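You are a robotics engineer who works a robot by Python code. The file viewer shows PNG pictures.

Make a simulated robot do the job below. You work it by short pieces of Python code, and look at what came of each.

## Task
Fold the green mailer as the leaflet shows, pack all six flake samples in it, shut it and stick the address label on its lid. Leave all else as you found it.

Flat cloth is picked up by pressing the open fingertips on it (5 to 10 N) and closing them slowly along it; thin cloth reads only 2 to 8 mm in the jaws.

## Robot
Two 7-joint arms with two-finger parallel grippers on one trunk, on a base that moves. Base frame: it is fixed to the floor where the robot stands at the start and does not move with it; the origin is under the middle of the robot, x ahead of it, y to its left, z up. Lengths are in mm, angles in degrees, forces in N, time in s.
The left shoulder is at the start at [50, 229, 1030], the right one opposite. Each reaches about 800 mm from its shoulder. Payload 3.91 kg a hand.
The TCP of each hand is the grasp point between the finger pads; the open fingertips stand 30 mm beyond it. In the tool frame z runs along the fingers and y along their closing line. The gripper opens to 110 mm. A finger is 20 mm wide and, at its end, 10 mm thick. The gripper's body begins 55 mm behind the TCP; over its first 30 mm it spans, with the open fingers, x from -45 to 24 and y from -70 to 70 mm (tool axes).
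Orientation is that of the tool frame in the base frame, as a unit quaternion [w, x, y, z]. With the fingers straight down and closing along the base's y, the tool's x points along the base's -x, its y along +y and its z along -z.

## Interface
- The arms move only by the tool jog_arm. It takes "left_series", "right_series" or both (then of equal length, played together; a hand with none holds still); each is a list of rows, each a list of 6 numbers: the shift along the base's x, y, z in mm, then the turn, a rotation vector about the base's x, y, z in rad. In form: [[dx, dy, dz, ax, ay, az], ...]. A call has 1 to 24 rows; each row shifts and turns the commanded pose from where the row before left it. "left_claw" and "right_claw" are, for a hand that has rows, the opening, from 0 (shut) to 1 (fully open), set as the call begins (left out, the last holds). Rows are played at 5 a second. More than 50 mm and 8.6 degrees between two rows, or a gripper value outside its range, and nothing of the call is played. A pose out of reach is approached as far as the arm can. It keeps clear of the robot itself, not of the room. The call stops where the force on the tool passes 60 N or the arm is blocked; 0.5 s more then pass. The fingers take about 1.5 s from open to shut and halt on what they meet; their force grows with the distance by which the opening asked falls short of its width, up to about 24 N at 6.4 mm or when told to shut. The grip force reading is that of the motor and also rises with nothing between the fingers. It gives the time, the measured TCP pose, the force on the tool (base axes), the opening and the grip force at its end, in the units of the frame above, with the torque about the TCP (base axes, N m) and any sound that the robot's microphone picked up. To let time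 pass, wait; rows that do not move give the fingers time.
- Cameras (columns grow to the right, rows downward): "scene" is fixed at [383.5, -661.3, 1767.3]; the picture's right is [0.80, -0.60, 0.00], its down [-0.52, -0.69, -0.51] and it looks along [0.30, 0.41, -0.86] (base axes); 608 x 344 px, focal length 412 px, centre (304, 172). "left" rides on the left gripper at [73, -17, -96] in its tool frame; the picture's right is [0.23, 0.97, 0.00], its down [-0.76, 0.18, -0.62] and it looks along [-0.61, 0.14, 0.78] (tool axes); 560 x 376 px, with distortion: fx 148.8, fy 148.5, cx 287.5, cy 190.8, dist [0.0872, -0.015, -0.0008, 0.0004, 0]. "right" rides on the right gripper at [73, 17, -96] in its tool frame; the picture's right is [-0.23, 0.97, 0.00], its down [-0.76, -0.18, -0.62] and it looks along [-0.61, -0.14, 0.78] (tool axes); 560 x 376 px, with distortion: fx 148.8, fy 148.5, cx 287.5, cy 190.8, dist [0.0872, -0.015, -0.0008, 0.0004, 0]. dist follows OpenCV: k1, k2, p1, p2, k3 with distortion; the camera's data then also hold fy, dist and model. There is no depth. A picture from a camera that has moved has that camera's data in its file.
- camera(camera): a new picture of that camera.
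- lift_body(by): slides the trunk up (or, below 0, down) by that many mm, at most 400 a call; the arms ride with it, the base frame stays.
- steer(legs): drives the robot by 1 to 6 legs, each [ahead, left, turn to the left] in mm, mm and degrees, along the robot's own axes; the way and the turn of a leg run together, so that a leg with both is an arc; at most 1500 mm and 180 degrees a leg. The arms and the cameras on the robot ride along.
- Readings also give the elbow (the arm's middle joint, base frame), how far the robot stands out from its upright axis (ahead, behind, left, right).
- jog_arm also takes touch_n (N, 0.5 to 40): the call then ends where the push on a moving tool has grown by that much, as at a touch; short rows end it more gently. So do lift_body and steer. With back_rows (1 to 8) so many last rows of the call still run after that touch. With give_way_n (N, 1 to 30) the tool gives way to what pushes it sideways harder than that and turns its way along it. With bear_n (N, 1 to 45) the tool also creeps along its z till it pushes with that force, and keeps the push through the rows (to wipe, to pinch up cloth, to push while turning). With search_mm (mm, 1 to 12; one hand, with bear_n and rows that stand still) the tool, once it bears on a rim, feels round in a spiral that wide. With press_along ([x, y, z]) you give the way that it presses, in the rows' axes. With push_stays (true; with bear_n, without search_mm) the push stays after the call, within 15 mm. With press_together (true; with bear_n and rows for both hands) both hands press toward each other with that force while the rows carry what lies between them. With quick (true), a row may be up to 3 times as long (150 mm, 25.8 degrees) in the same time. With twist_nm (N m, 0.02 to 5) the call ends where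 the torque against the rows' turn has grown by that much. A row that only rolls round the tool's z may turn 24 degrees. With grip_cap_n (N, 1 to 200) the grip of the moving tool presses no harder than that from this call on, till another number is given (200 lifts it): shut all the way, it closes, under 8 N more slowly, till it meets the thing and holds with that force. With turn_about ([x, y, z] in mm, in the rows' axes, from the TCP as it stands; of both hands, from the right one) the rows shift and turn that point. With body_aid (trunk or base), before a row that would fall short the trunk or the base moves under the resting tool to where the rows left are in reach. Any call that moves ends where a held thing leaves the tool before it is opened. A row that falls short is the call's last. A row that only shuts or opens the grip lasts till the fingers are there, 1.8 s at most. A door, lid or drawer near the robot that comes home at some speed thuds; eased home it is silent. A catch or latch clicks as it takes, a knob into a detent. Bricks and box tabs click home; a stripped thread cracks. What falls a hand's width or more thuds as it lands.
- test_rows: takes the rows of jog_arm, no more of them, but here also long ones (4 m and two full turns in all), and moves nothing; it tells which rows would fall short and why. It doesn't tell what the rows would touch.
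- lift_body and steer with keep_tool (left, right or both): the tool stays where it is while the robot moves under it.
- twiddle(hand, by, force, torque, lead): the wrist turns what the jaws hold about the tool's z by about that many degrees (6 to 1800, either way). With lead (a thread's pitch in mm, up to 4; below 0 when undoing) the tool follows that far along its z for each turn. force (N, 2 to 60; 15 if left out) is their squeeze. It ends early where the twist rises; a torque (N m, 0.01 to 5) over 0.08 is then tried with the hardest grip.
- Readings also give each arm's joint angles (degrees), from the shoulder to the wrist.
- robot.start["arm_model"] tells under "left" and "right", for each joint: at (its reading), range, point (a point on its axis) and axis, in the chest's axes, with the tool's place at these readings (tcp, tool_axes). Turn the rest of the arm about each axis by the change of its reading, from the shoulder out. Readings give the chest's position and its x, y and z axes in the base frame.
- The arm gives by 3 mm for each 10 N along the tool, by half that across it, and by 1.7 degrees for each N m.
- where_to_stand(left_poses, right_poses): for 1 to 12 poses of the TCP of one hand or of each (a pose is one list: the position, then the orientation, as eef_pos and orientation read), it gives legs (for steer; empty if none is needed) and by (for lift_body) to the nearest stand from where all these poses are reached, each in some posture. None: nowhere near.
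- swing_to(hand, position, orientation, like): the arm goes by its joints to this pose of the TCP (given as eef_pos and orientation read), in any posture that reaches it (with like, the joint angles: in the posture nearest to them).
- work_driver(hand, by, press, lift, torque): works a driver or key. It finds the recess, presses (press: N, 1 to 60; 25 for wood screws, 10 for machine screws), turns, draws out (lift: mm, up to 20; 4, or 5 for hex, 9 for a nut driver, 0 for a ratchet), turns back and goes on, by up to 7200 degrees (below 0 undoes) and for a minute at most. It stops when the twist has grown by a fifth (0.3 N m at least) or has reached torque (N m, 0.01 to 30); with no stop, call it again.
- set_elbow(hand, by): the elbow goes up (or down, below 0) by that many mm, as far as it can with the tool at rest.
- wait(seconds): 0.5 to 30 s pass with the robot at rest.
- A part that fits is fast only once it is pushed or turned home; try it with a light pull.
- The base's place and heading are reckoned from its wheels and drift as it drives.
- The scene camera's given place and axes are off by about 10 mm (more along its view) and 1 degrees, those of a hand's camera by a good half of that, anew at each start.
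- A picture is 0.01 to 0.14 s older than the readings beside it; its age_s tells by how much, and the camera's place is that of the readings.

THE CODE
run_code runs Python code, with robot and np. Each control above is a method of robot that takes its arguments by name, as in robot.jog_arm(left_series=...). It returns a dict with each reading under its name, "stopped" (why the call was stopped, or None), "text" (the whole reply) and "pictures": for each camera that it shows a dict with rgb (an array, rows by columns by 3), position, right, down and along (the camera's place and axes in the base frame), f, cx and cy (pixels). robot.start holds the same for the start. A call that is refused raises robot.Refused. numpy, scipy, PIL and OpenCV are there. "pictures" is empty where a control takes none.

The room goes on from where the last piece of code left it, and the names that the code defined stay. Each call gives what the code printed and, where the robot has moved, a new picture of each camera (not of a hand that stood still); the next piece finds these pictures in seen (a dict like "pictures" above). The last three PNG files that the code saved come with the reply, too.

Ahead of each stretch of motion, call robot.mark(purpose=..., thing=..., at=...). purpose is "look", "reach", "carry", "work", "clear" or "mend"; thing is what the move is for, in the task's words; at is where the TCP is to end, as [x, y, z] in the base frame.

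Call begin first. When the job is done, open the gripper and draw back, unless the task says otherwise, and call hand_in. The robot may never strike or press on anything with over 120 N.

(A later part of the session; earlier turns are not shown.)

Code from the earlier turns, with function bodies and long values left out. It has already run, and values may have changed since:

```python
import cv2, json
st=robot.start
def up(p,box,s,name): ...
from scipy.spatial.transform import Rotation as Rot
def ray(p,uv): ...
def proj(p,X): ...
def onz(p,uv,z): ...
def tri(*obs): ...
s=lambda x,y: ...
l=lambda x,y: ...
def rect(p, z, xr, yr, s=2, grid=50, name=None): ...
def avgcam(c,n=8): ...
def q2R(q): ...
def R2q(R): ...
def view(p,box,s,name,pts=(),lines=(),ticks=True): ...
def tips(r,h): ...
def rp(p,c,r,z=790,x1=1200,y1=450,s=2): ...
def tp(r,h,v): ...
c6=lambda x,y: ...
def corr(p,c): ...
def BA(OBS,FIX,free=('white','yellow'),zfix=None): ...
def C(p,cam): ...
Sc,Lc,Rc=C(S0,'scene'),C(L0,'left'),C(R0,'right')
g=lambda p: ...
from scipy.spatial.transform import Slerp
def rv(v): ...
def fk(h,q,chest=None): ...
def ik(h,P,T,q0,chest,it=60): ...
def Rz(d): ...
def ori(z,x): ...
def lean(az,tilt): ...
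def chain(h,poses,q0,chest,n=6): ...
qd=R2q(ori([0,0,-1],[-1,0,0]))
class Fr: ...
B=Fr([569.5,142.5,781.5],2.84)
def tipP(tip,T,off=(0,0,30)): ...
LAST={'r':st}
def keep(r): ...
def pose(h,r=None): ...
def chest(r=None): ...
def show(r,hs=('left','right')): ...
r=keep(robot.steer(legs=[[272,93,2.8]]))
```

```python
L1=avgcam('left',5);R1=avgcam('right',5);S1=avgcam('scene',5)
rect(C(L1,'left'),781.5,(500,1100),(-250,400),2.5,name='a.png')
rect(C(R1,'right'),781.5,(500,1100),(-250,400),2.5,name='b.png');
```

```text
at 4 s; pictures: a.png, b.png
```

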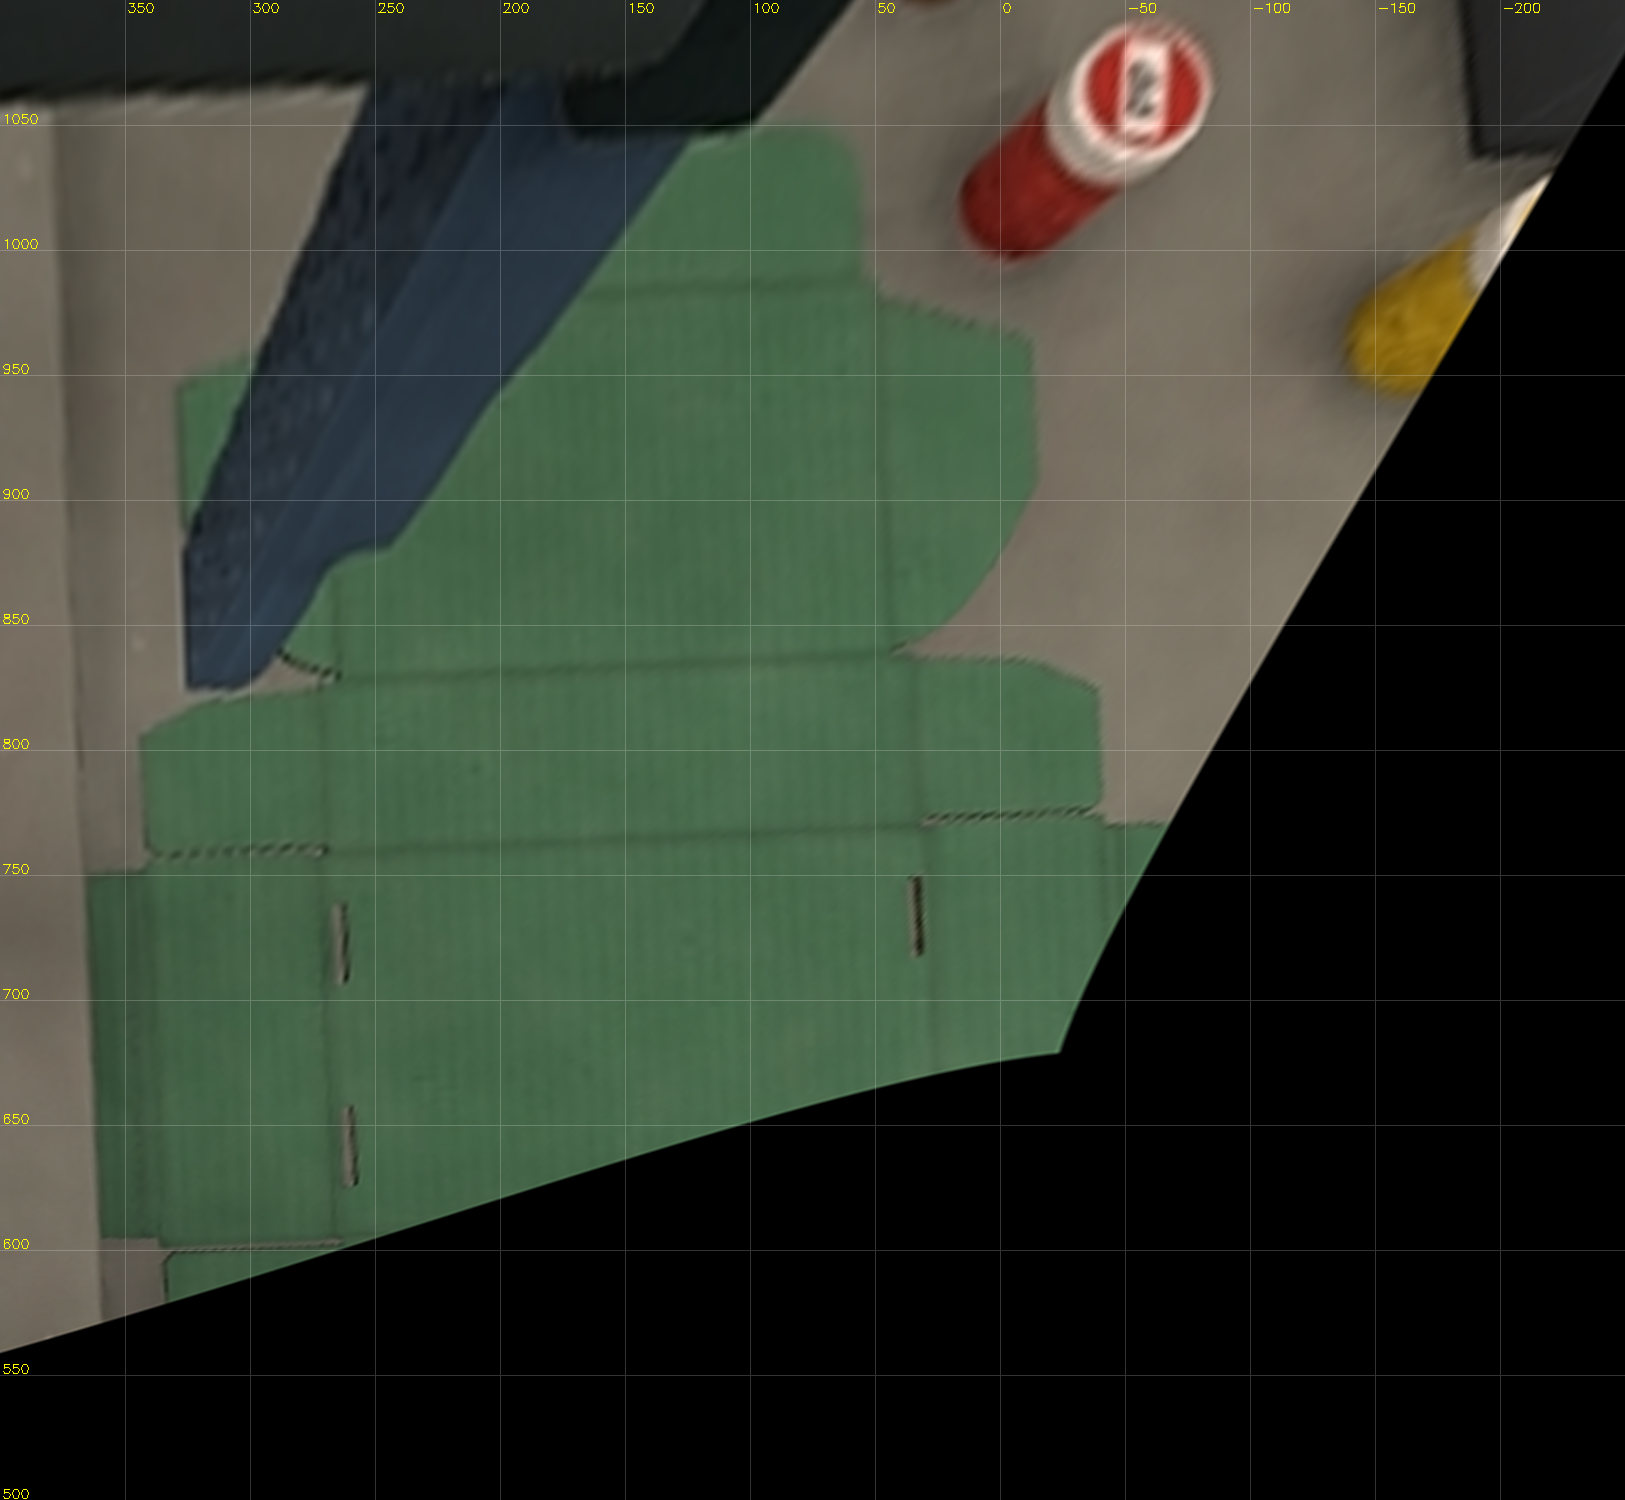

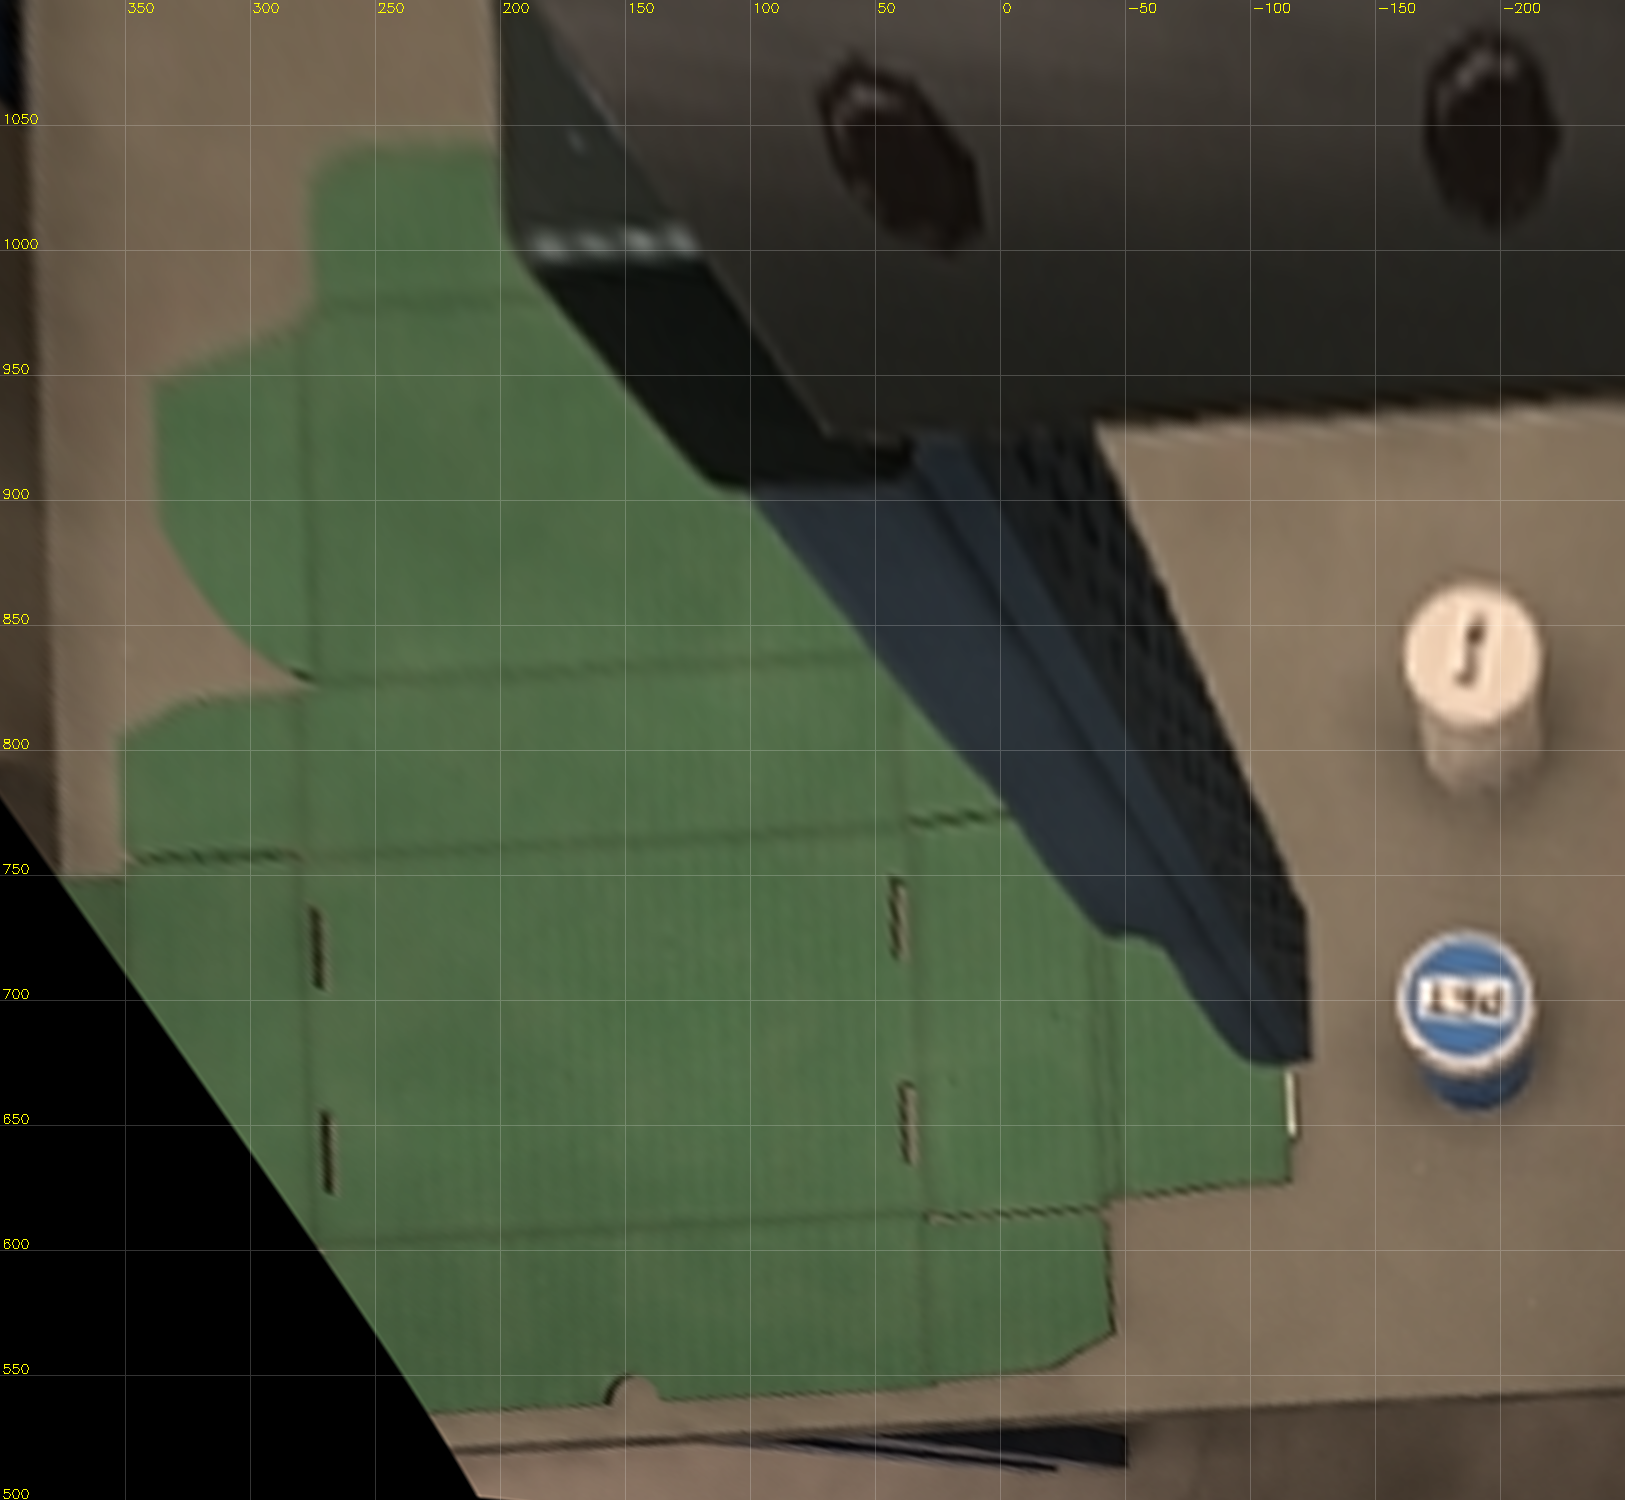

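```python
from scipy.ndimage import gaussian_filter1d
from scipy.spatial import cKDTree
def boxpts(lo,hi,st=6):
    g=[np.linspace(a,b,max(2,int(np.ceil((b-a)/st))+1)) for a,b in zip(lo,hi)]
    G=np.stack(np.meshgrid(*g,indexing='ij'),-1).reshape(-1,3)
    m=np.zeros(len(G),bool)
    for i in range(3): m|=(G[:,i]==lo[i])|(G[:,i]==hi[i])
    return G[m]
def handpts(h,w):
    d={}
    f=[]
    for sg in(-1,1):
        for p in(boxpts([-10,w/2,5],[10,w/2+10,30],3),boxpts([-10,w/2,-55],[10,w/2+16,5],4)): f.append(p*[1,sg,1])
    d['fing']=np.vstack(f)
    yb=max(55,min(72,w/2+17))
    d['body']=np.vstack([boxpts([-24,-yb,-85],[24,yb,-55]),boxpts([-48,-30,-115],[-24,30,-60]),boxpts([-28,-58,-115],[28,58,-85]),boxpts([-45,-45,-150],[45,45,-115],9)])
    cy=-17 if h=='left' else 17
    d['cam']=np.vstack([boxpts([62,cy-18,-125],[100,cy+18,-88]),boxpts([40,cy-8,-140],[70,cy+8,-115])])
    k=np.arange(300)+.5;ph=np.arccos(1-2*k/300);th=np.pi*(1+5**.5)*k
    d['wrist']=62*np.stack([np.cos(th)*np.sin(ph),np.sin(th)*np.sin(ph),np.cos(ph)],1)+[0,0,-190]
    return d
HW,DP,HT=119.,155.,68.
def polypts(poly,st=3):
    from matplotlib.path import Path
    return None
def fill(poly,st=3.):
    poly=np.array(poly,np.float32);lo=poly.min(0);hi=poly.max(0);out=[]
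    for a in np.arange(lo[0],hi[0]+.1,st):
        for b in np.arange(lo[1],hi[1]+.1,st):
            if cv2.pointPolygonTest(poly,(float(a),float(b)),False)>=0: out.append((a,b))
    for a,b in zip(poly,np.roll(poly,-1,0)):
        n=int(np.linalg.norm(b-a)/st)+2
        out+=list(np.linspace(a,b,n))
    return np.array(out,float)
POLY={'base':[(0,-HW),(DP,-HW),(DP,HW),(0,HW)],'front':[(0,-HW),(-HT,-HW),(-HT,HW),(0,HW)],'back':[(DP,-HW),(DP+HT,-HW),(DP+HT,HW),(DP,HW)],
 'lid':[(DP+HT,-110),(DP+HT+150,-110),(DP+HT+150,110),(DP+HT,110)],'tuck':[(373,-105),(420,-105),(432,-98),(436,-88),(436,88),(432,98),(420,105),(373,105)]}
for n,sg in(('R',-1),('L',1)):
    m=lambda L:[(a,sg*b) for a,b in L]
    POLY['fe'+n]=m([(-2,HW),(-2,191),(-53,191),(-65,168),(-66,HW)]);POLY['be'+n]=m([(DP+2,HW),(DP+2,191),(DP+53,191),(DP+65,168),(DP+66,HW)])
    POLY['side'+n]=m([(0,HW),(DP,HW),(DP,189),(0,189)]);POLY['sp'+n]=m([(3,189),(DP-3,189),(DP-3,197),(3,197)]);POLY['in'+n]=m([(3,197),(DP-3,197),(DP-7,266),(7,266)])
    POLY['dust'+n]=m([(225,110),(240,137),(265,157),(292,169),(345,169),(367,110)])
FILL={k:fill(v) for k,v in POLY.items()}
def hinge(pt,ax,deg):
    R=rv(np.array(ax,float)*np.radians(deg));M=np.eye(4);M[:3,:3]=R;M[:3,3]=np.array(pt)-R@np.array(pt,float);return M
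def xf(A):
    a=lambda k:A.get(k,0)
    M={'base':np.eye(4)}
    M['front']=hinge([0,0,0],[0,1,0],a('front'));M['back']=hinge([DP,0,0],[0,-1,0],a('back'))
    M['lid']=M['back']@hinge([DP+HT,0,0],[0,-1,0],a('lid'));M['tuck']=M['lid']@hinge([373,0,0],[0,-1,0],a('tuck'))
    for n,sg in(('R',-1),('L',1)):
        H=lambda v,k:hinge([0,sg*v,0],[sg,0,0],k)
        M['fe'+n]=M['front']@H(HW,a('fe'+n));M['be'+n]=M['back']@H(HW,a('be'+n));M['side'+n]=H(HW,a('side'+n))
        M['sp'+n]=M['side'+n]@H(189,a('in'+n)/2);M['in'+n]=M['sp'+n]@H(197,a('in'+n)/2);M['dust'+n]=M['lid']@H(110,a('dust'+n))
    return M
def panels(A,src=FILL):
    M=xf(A);return {k:B.p(np.c_[np.array(v,float),np.zeros(len(v))]@M[k][:3,:3].T+M[k][:3,3]) for k,v in src.items()}
def outl(A): return [np.vstack([v,v[:1]]) for v in panels(A,POLY).values()]
TB=Fr([514,358,780],2.72)
JARS=dict(blue=[679,-191],white=[805,-193],yellow=[962,-158],red=[1016,-6],brown=[1116,28],green=[676,-393])
def sdbox(P,lo,hi):
    d=np.maximum(np.array(lo)-P,P-np.array(hi));return np.linalg.norm(np.maximum(d,0),axis=1)+np.minimum(d.max(1),0)
def clear(h,P,T,w,A=None,other=None,thr=12):
    hp={k:np.array(P)+v@T.T for k,v in handpts(h,w).items()};out={}
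    pn={k:cKDTree(v) for k,v in panels(A).items()} if A is not None else {}
    if other is not None:
        oh='left' if h=='right' else 'right';pn['HAND']=cKDTree(np.vstack([np.array(other[0])+v@other[1].T for v in handpts(oh,other[2]).values()]))
    for k,v in hp.items():
        q=TB.inv(v)
        out[k+':table']=sdbox(q,[0,-1200,-26],[650,0,0]).min();out[k+':nb']=sdbox(q,[0,10,32],[650,1000,58]).min();out[k+':nbstuff']=sdbox(q,[90,50,58],[650,1000,95]).min()
        for n,j in JARS.items():
            d=np.stack([np.linalg.norm(v[:,:2]-j,axis=1)-24,v[:,2]-822],1);out[k+':'+n]=(np.linalg.norm(np.maximum(d,0),axis=1)+np.minimum(d.max(1),0)).min()
        for n,t in pn.items(): out[k+':'+n]=t.query(v)[0].min()
    return {k:round(float(x)) for k,x in out.items() if x<(thr if 'HAND' not in k else 30)}
def plan(h,wps,n=None,v=38.,wv=7.,smooth=0.0,ease=True,start=None):
    P0,T0=start if start is not None else pose(h)
    Ps=[np.array(P0,float)]+[np.array(w[0],float) for w in wps];Ts=[T0]+[w[1] for w in wps]
    RR=Rot.from_matrix(Ts)
    seg=[max(np.linalg.norm(b-a)/v,np.degrees((RR[i+1]*RR[i].inv()).magnitude())/wv,1e-3) for i,(a,b) in enumerate(zip(Ps[:-1],Ps[1:]))]
    S=np.r_[0,np.cumsum(seg)];N=400;ss=np.linspace(0,S[-1],N)
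    P=np.stack([np.interp(ss,S,np.array(Ps)[:,i]) for i in range(3)],1);Q=Slerp(S,RR)(ss).as_quat()
    for i in range(1,N):
        if Q[i]@Q[i-1]<0:Q[i]*=-1
    if smooth>0 and len(wps)>1:
        sg=smooth/S[-1]*N;m=min(N-1,int(4*sg)+1)
        def sm(X):
            E=np.vstack([2*X[0]-X[m:0:-1],X,2*X[-1]-X[-2:-m-2:-1]]);return gaussian_filter1d(E,sg,axis=0)[m:m+N]
        P=sm(P);Q=sm(Q)
    if n is None: n=int(min(24,max(2,np.ceil(S[-1])+(1 if ease else 0))))
    wt=np.ones(n)
    if ease and n>=4: wt[0]=wt[-1]=.5
    t=np.r_[0,np.cumsum(wt)]/wt.sum()*(N-1)
    Pn=np.stack([np.interp(t,np.arange(N),P[:,i]) for i in range(3)],1);Rn=Rot.from_quat(np.stack([np.interp(t,np.arange(N),Q[:,i]) for i in range(4)],1))
    rows=np.c_[np.diff(Pn,axis=0),(Rn[1:]*Rn[:-1].inv()).as_rotvec()]
    return rows,list(zip(Pn,Rn.as_matrix()))
def go(left=None,right=None,lc=None,rc=None,n=None,v=38.,wv=7.,smooth=1.0,ease=True,dry=False,test=True,pad=0,ls=None,rs=None,**kw):
    W={h:w for h,w in(('left',left),('right',right)) if w is not None};ST={'left':ls,'right':rs}
    W={h:(w if w else [ST[h] or pose(h)]) for h,w in W.items()}
    if n is None: n=max(len(plan(h,w,None,v,wv,smooth,ease,ST[h])[0]) for h,w in W.items())
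    PL={h:plan(h,w,n,v,wv,smooth,ease,ST[h]) for h,w in W.items()}
    a={h+'_series':np.round(np.vstack([PL[h][0],np.zeros((pad,6))]),5).tolist() for h in W}
    if test or dry:
        t=robot.test_rows(**a)['text']
        if dry: print(n,'rows;',t,{h:(np.linalg.norm(PL[h][0][:,:3],axis=1).max().round(),np.degrees(np.linalg.norm(PL[h][0][:,3:],axis=1).max()).round(1)) for h in W});return {h:PL[h][1] for h in W}
        if 'fall short:' in t: raise RuntimeError(t)
    if lc is not None:a['left_claw']=lc/110
    if rc is not None:a['right_claw']=rc/110
    r=keep(robot.jog_arm(**a,**kw));show(r,list(W));return r
B=Fr([559,148.5,783],2.84)   # where the blank will be after the pull
Td=B.R@ori([0,0,-1],[-1,0,0])
Tm=B.R@ori(lean(260,20),[0,1,0]);Tp=B.R@ori(lean(240,50),[1,0,0])
pl=go(left=[(B.p(135,45,150),Td),(B.p(135,45,50),Td)],right=[(B.p(-20,-260,200),Tm),(tipP(B.p(-85,-115,40),Tp),Tp)],dry=True)
for i in range(0,len(pl['right']),3): print(i,clear('right',*pl['right'][i],0,{},(*pl['left'][i],110)),clear('left',*pl['left'][i],110,{}))
for tip,a in[((-62,-92,-32),0),((-60,-92,0),20),((-48,-92,25),50),((-25,-92,42),75),((0,-92,45),105),((20,-92,42),130)]:
    print(tip,clear('right',tipP(B.p(*tip),Tp),Tp,0,{'front':a},(B.p(85,45,30),Td,110)))
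chain('right',[('m',B.p(-20,-260,200),Tm),('a',tipP(B.p(-85,-115,40),Tp),Tp),('b',tipP(B.p(-62,-92,-32),Tp),Tp),('c',tipP(B.p(20,-92,42),Tp),Tp)],LAST['r']['right_joint angles'],chest());
```

```text
24 rows; right hand would fall short: row 12, 13, 14, 15, 16, 17, 18, 19, 20, 21, 22, 23 (row 12: joint 4 at its end (1 is at the shoulder); short by 16.0 mm and 8.0 degrees; the last pose is in reach with the trunk moved by 50.0 mm; with body_aid the robot looks for a place from which the rows are in reach) {'left': (np.float64(17.0), np.float64(0.0)), 'right': (np.float64(17.0), np.float64(8.4))}
0 {} {}
3 {} {}
6 {} {}
9 {} {}
12 {} {}
15 {} {}
18 {} {}
21 {} {}
24 {} {}
(-62, -92, -32) {'fing:front': 1, 'fing:feR': 2}
(-60, -92, 0) {'fing:front': 1, 'fing:feR': 2}
(-48, -92, 25) {'fing:front': 5, 'fing:feR': 9}
(-25, -92, 42) {'fing:front': 2, 'fing:feR': 10}
(0, -92, 45) {'fing:front': 2}
(20, -92, 42) {'fing:front': 2}
  m              [ 46.  83. -35. 144. -77.  82. -31.] err 5 1 worst 6 elbow [ 395. -429. 1105.] wrist [ 550. -178. 1162.]
  a              [ -20.   64.  -43.  144. -164.   28.   79.] err 39 3 worst 60 elbow [ 308. -400.  985.] wrist [ 421. -129.  921.]
  b              [ -37.   32.  -23.  138. -147.   46.   38.] err 0 0 worst 37 elbow [ 194. -289.  903.] wrist [425. -96. 892.]
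  c              [ -14.   29.  -21.  141. -139.   67.   49.] err 0 0 worst 0 elbow [ 292. -274.  859.] wrist [507. -92. 966.]
at 4 s; pictures: scene
```

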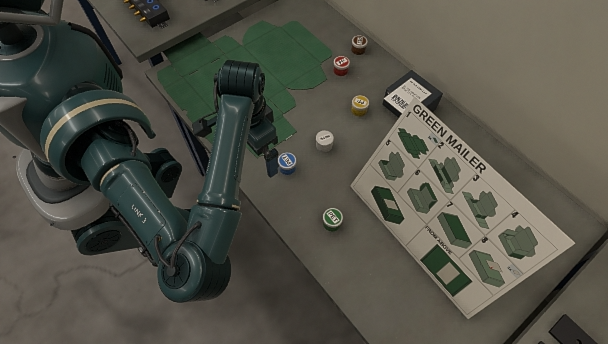

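```python
Tp=B.R@ori(lean(238,48),[1,0,0])
for mid,tl in[((20,-200,110),15),((40,-220,90),10),((0,-180,90),10)]:
  Tm=B.R@ori(lean(260,tl),[0,1,0])
  for fin in[(-72,-100,-25)]:
    pl=go(left=[(B.p(135,45,150),Td),(B.p(135,45,50),Td)],right=[(B.p(*mid),Tm),(tipP(B.p(-70,-110,30),Tp),Tp)],dry=True)
c,A=chest()
for dz in(50,90):
    print(dz)
    Tm=B.R@ori(lean(260,15),[0,1,0]);Tv=B.R@ori(lean(180,0),[1,0,0])
    chain('right',[('m',B.p(20,-230,110),Tm),('a',tipP(B.p(-70,-110,30),Tp),Tp),('b',tipP(B.p(-66,-92,-32),Tp),Tp),('c',tipP(B.p(20,-92,42),Tp),Tp),('dust',tipP(B.p(315,-168,0),Tv,(0,55,30)),Tv)],LAST['r']['right_joint angles'],(c+[0,0,dz],A));
```

```text
24 rows; right hand would fall short: row 17, 18, 19, 20, 21, 22, 23 (row 17: joint 4 at its end (1 is at the shoulder); short by 13.0 mm and 8.0 degrees; the last pose is in reach with the trunk moved by 50.0 mm; with body_aid the robot looks for a place from which the rows are in reach) {'left': (np.float64(17.0), np.float64(0.0)), 'right': (np.float64(25.0), np.float64(8.4))}
24 rows; right hand would fall short: row 18, 19, 20, 21, 22, 23, 24 (row 18: joint 4 at its end (1 is at the shoulder); short by 4.0 mm and 2.0 degrees; the last pose is in reach with the trunk moved by 50.0 mm; with body_aid the robot looks for a place from which the rows are in reach) {'left': (np.float64(17.0), np.float64(0.0)), 'right': (np.float64(25.0), np.float64(8.4))}
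24 rows; right hand would fall short: row 16, 17, 18, 19, 20, 21, 22, 23 (row 16: joint 4 at its end (1 is at the shoulder); short by 5.0 mm and 5.0 degrees; the last pose is in reach with the trunk moved by 50.0 mm; with body_aid the robot looks for a place from which the rows are in reach) {'left': (np.float64(17.0), np.float64(0.0)), 'right': (np.float64(27.0), np.float64(8.4))}
50
  m              [  38.   65.  -57.  135. -110.   78.  -28.] err 0 0 worst 0 elbow [ 444. -395. 1070.] wrist [ 584. -129. 1077.]
  a              [ -32.   47.  -31.  142. -159.   41.   59.] err 0 0 worst 0 elbow [ 240. -351.  986.] wrist [ 415. -108.  960.]
  b              [ -41.   21.  -19.  130. -146.   46.   23.] err 0 0 worst 0 elbow [ 162. -240.  945.] wrist [418. -89. 898.]
  c              [ -20.   23.  -19.  135. -144.   64.   38.] err 0 0 worst 0 elbow [ 258. -243.  901.] wrist [504. -85. 972.]
  dust           [  69.   -1.  -77.   28. -112.   78.   29.] err 0 0 worst 0 elbow [ 621.  -87. 1073.] wrist [ 879.   51. 1003.]
90
  m              [  30.   63.  -56.  131. -117.   76.  -31.] err 0 0 worst 0 elbow [ 434. -389. 1089.] wrist [ 584. -129. 1077.]
  a              [ -35.   41.  -28.  135. -154.   37.   48.] err 0 0 worst 0 elbow [ 218. -329. 1013.] wrist [ 415. -108.  960.]
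  b              [ -39.   20.  -20.  121. -142.   40.   16.] err 0 0 worst 0 elbow [ 167. -233.  979.] wrist [418. -89. 898.]
  c              [ -22.   20.  -19.  128. -143.   59.   31.] err 0 0 worst 0 elbow [ 244. -233.  941.] wrist [504. -85. 972.]
  dust           [  68.  -12.  -76.    4. -110.   70.   17.] err 3 0 worst 4 elbow [ 607.  -28. 1112.] wrist [ 876.   50. 1004.]
at 4 s; pictures: scene
```

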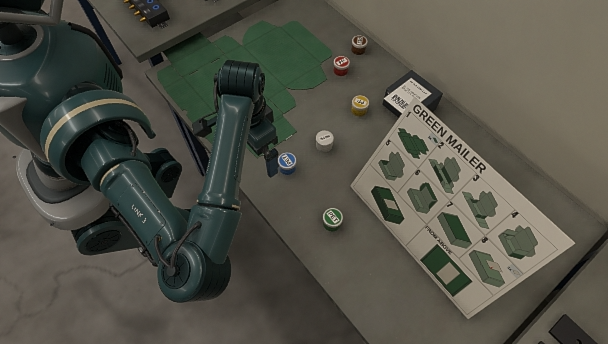

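```python
r=keep(robot.lift_body(by=50))
Tm=B.R@ori(lean(260,10),[0,1,0])
RW=[(B.p(40,-220,100),Tm),(tipP(B.p(-72,-105,-5),Tp),Tp)]
pl=go(left=[(B.p(135,45,150),Td),(B.p(135,45,48),Td)],right=RW,dry=True)
Bk=B;B=Fr([609,151,783],2.84)
for i in range(0,len(pl['right']),2): print(i,clear('right',*pl['right'][i],0,{},(*pl['left'][i],110)),clear('left',*pl['left'][i],110,{}))
B=Bk
```

```text
24 rows; every row is in reach {'left': (np.float64(18.0), np.float64(0.0)), 'right': (np.float64(28.0), np.float64(8.4))}
0 {} {}
2 {} {}
4 {} {}
6 {} {}
8 {} {}
10 {} {}
12 {} {}
14 {} {}
16 {} {}
18 {} {}
20 {} {}
22 {} {}
24 {} {}
at 5 s; pictures: scene, right, left
```

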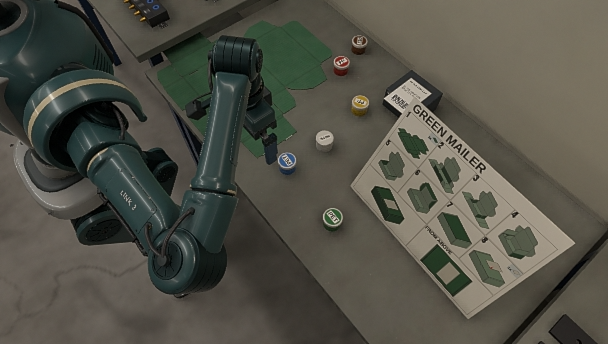

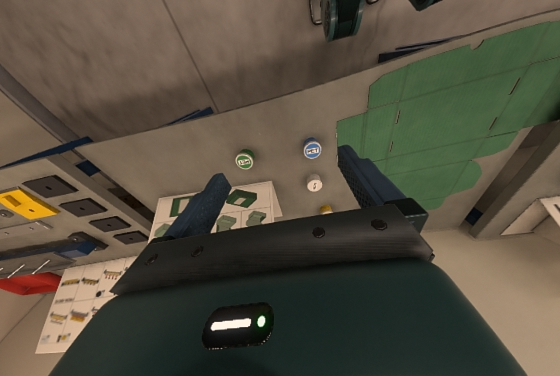

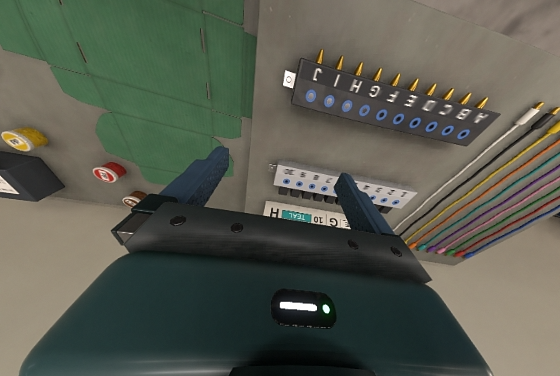

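```python
L2=avgcam('left',4);R2=avgcam('right',4)
robot.mark(purpose='reach',thing='green mailer',at=B.p(135,45,30).tolist())
r=go(left=[(B.p(135,45,150),Td),(B.p(135,45,48),Td)],right=RW,rc=0)
L3=avgcam('left',4);R3=avgcam('right',4)
rect(C(L3,'left'),783,(480,900),(-150,400),3,name='a.png')
rect(C(R3,'right'),783,(450,900),(-150,400),3,name='b.png');
```

```text
t 10.5 stopped: None | chest [270.0, 100.4, 1180.5] [273.4, 104.7, 2.7]
 l tcp [688.9 199.3 831.2] tipB [132.3  44.3  18.2] F [-0.2, 0.5, -0.6] M [0.0, 0.01, 0.0] w 110.0 g 0.0 q [67, 27, -90, 97, 68, -82, 72]
 r tcp [482.2  19.8 797.8] tipB [ -71.2 -105.9   -5.3] F [0.9, 0.1, -0.5] M [-0.01, -0.04, -0.04] w 0.1 g 16.2 q [-40, 33, -23, 135, -150, 42, 37]
  ["left joints allow a turn about the tool's z of: [250.0, -130.0]", "right joints allow a turn about the tool's z of: [100.0, -130.0]"]
at 10 s; pictures: scene, right, left, a.png, b.png
```

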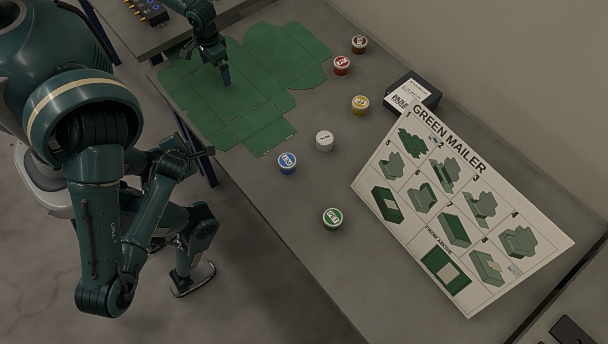

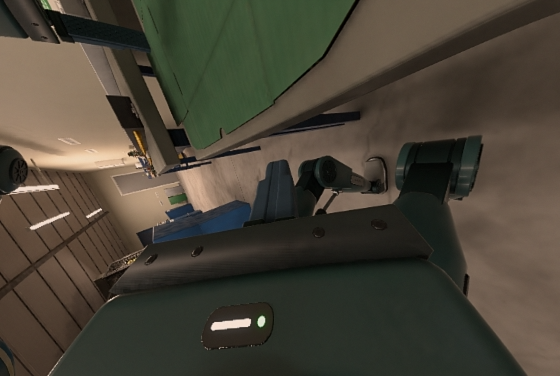

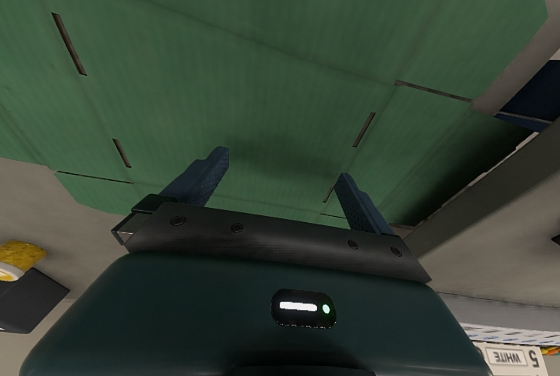

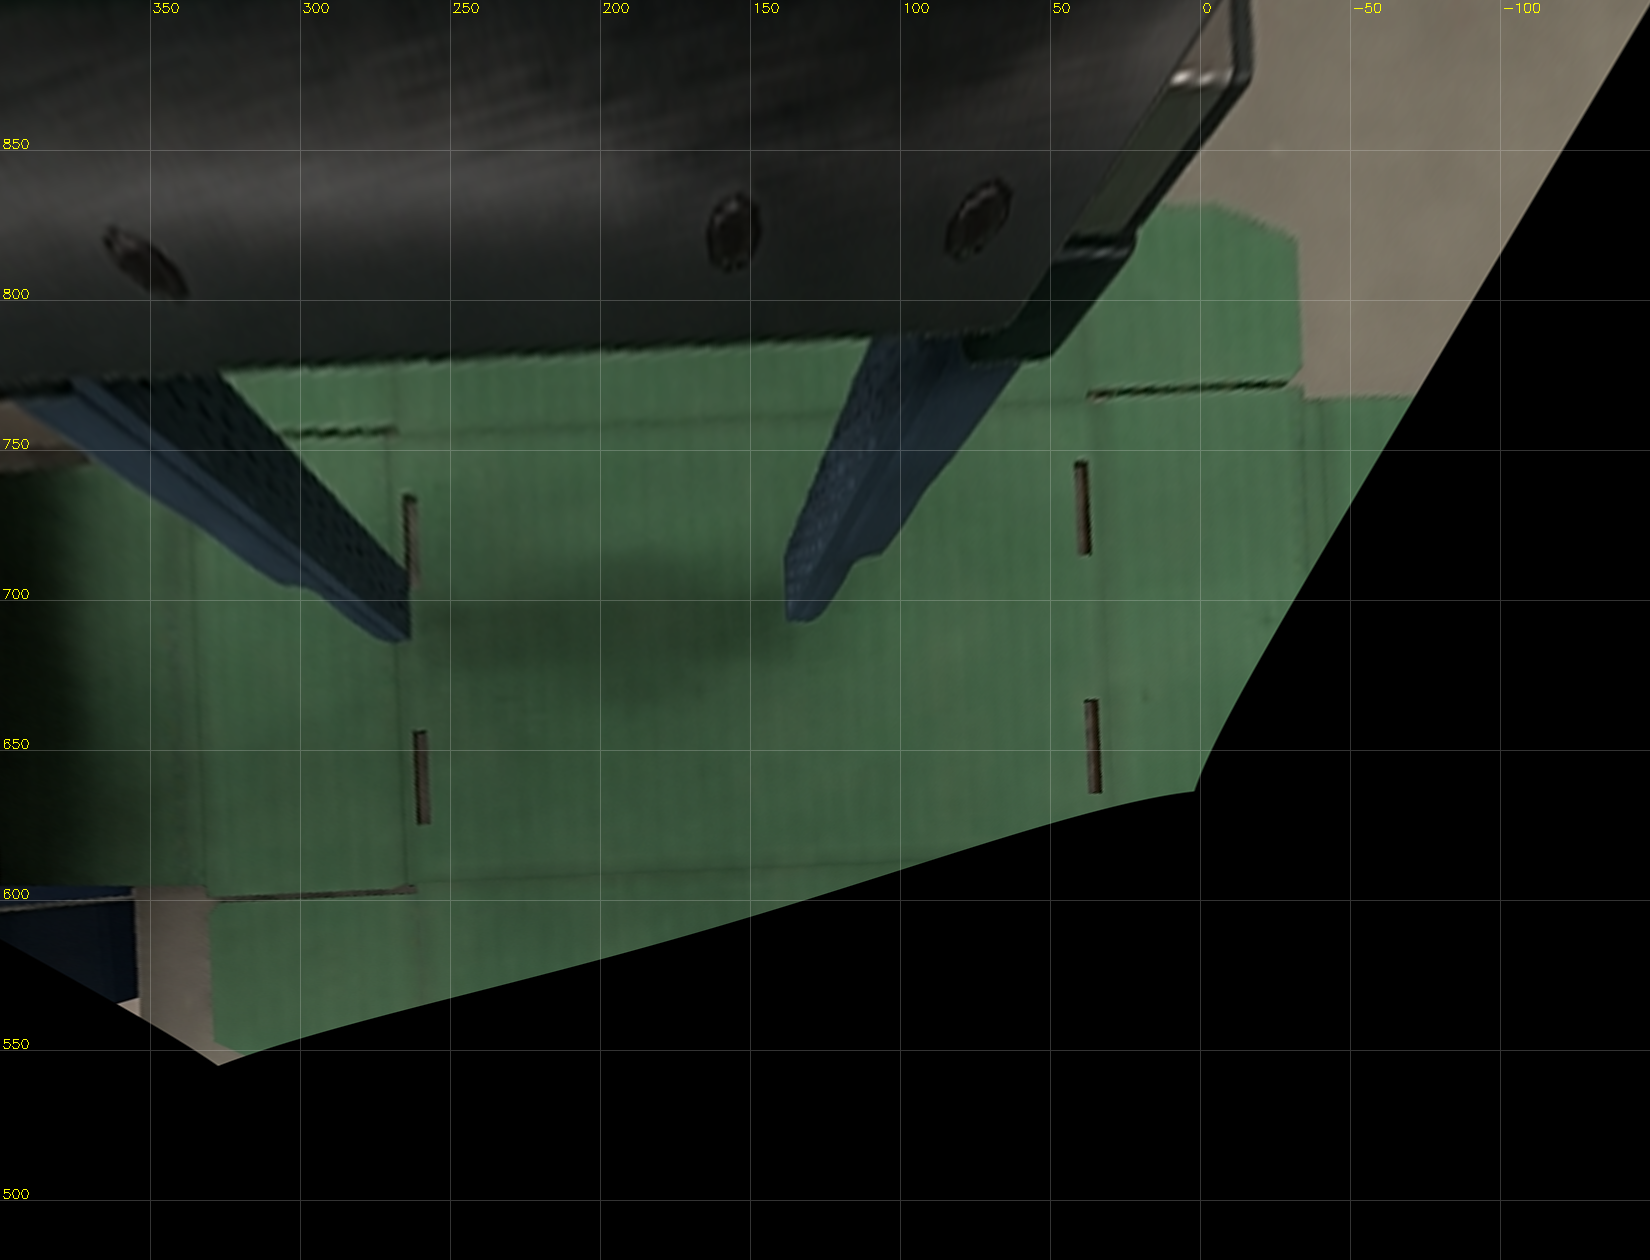

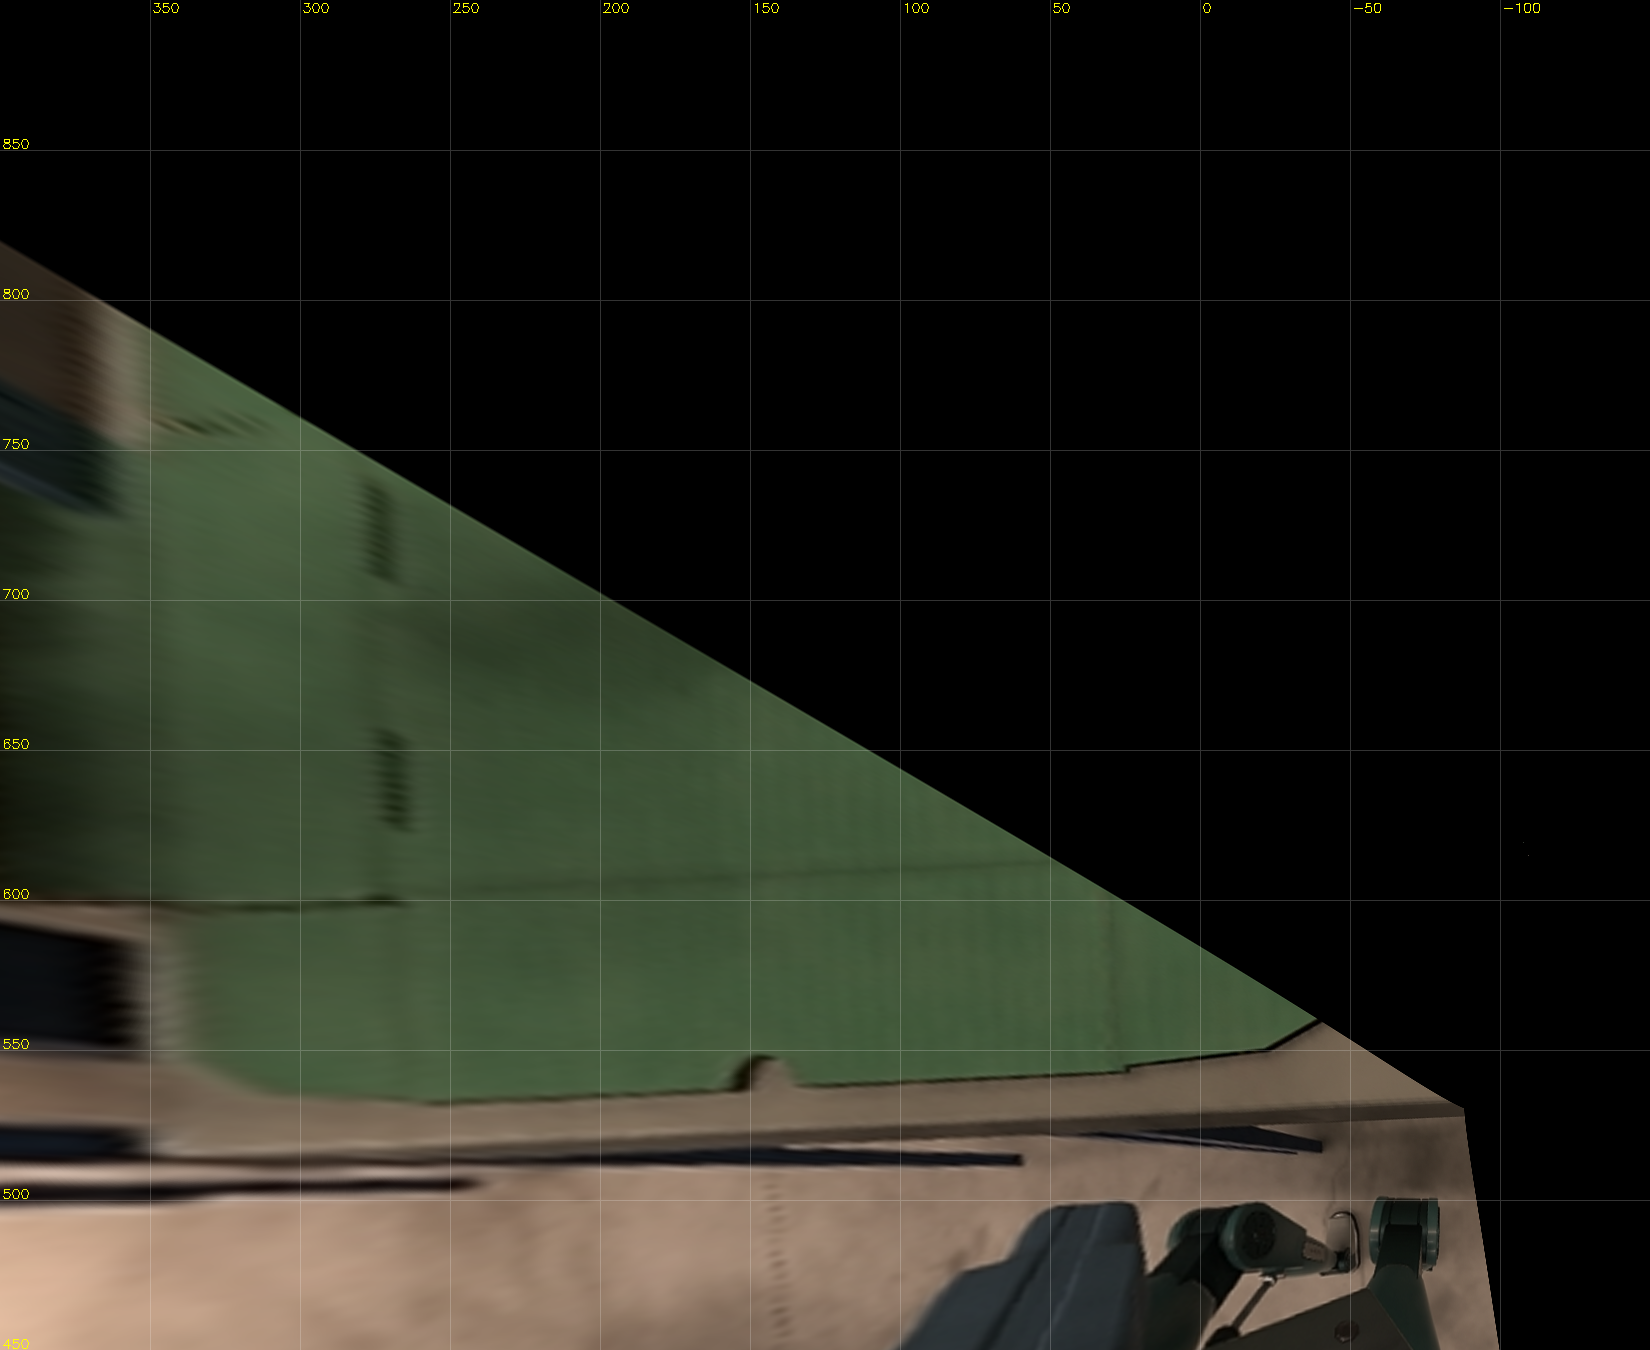

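```python
d=tipP(B.p(-70,-96,-34),Tp)-pose('right')[0]
rr=[list(d/4)+[0,0,0]]*4+[[0]*6]*6
lr=[[0.5,0,-3.5,0,0,0]]*4+[[0,0,-1.6,0,0,0]]*6
r=keep(robot.jog_arm(left_series=lr,right_series=rr,touch_n=3));show(r)
```

```text
t 13.3 stopped: stopped in row 10 (left hand): the force on the tool changed by as much as was asked; the commanded pose now lies on the row's line, as far along as the tool got | chest [269.8, 100.5, 1180.5] [273.4, 104.7, 2.7]
 l tcp [693.  201.3 812.4] tipB [136.5  46.1  -0.6] F [0.1, 0.2, 0.7] M [-0.03, -0.03, -0.01] w 110.0 g 0.1 q [65, 27, -90, 95, 67, -81, 70]
 r tcp [482.5  31.1 770.2] tipB [-70.3 -94.6 -32.9] F [-0.1, 0.6, -0.1] M [0.03, -0.03, 0.0] w 0.1 g 16.8 q [-38, 30, -26, 129, -151, 39, 35]
  ["left joints allow a turn about the tool's z of: [240.0, -140.0]", "right joints allow a turn about the tool's z of: [90.0, -130.0]", "stopped in row 10 (left hand): the force on the tool changed by as much as was asked; the commanded pose now lies on the row's line, as far along as the tool got"]
at 13 s; pictures: scene, right, left
```

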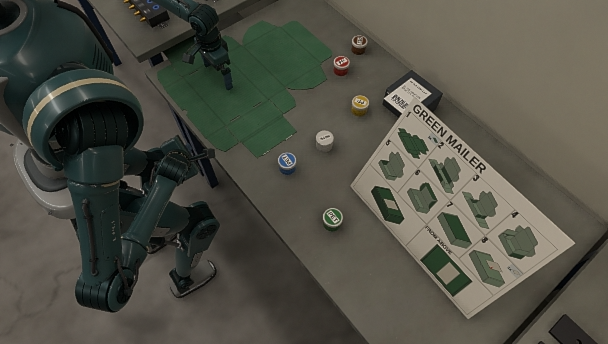

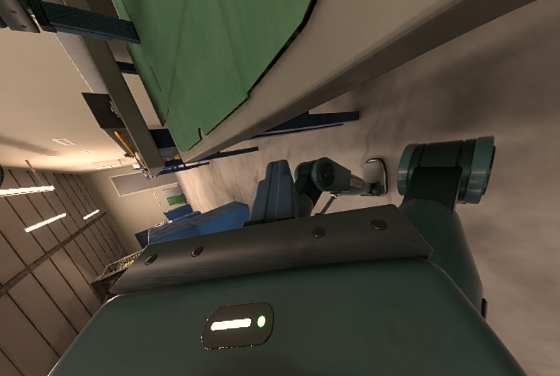

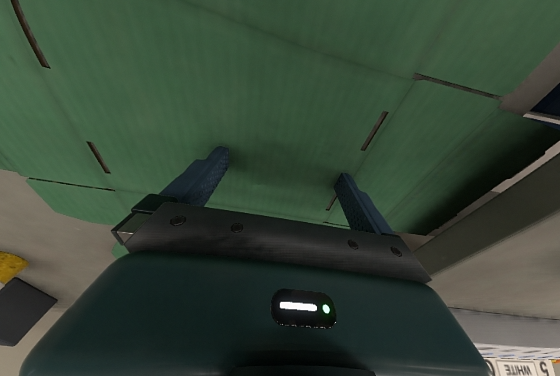

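```python
L4=avgcam('left',4);R4=avgcam('right',4);S4=avgcam('scene',4);r4=LAST['r']
def addobs(cam,p,F,z,x1,y1,s,sg=0.5):
    pc=C(p,cam)
    return [(cam,p,n,rp(pc,*cr,z=z,x1=x1,y1=y1,s=s),sg) for n,cr in F.items()]
O2=addobs('left',L1,dict(sBR=(916,916),sBL=(341,943),sFL=(350,1146),FL=(337,1244),BR=(927,825),BL=(327,851),hL=(340,679),eBR=(1101,690),eBL=(139,738),lL=(179,386)),781.5,1100,400,2.5)
O2+=addobs('right',R1,dict(sBR=(897,918),sFR=(908,1122),sBL=(318,948),sFL=(328,1152),FR=(925,1213),BR=(908,823),BL=(304,857),hL=(318,683),notch=(634,1375),eR=(1116,1332),rn=(1292,1181),white=(1473,655),eBL=(116,738),lL=(152,383)),781.5,1100,400,2.5)
O2+=addobs('left',L3,dict(sBR=(1083,508),sFR=(1093,746),sFL=(421,777),sBL=(412,541),FL=(405,883),BR=(1097,400),BL=(388,431),eBR=(1298,240),eL=(213,1041)),783,900,400,3,0.8)
O2+=addobs('right',R3,dict(notch=(763,1055),eR=(1319,1018),sFL=(393,780)),783,900,400,3,0.8)
view(S4,(190,50,270,110),14,'a.png')
view(L4,(0,0,560,250),3,'b.png')
view(R4,(100,0,400,260),4,'c.png')
```

```text
at 13 s; pictures: a.png, b.png, c.png
```

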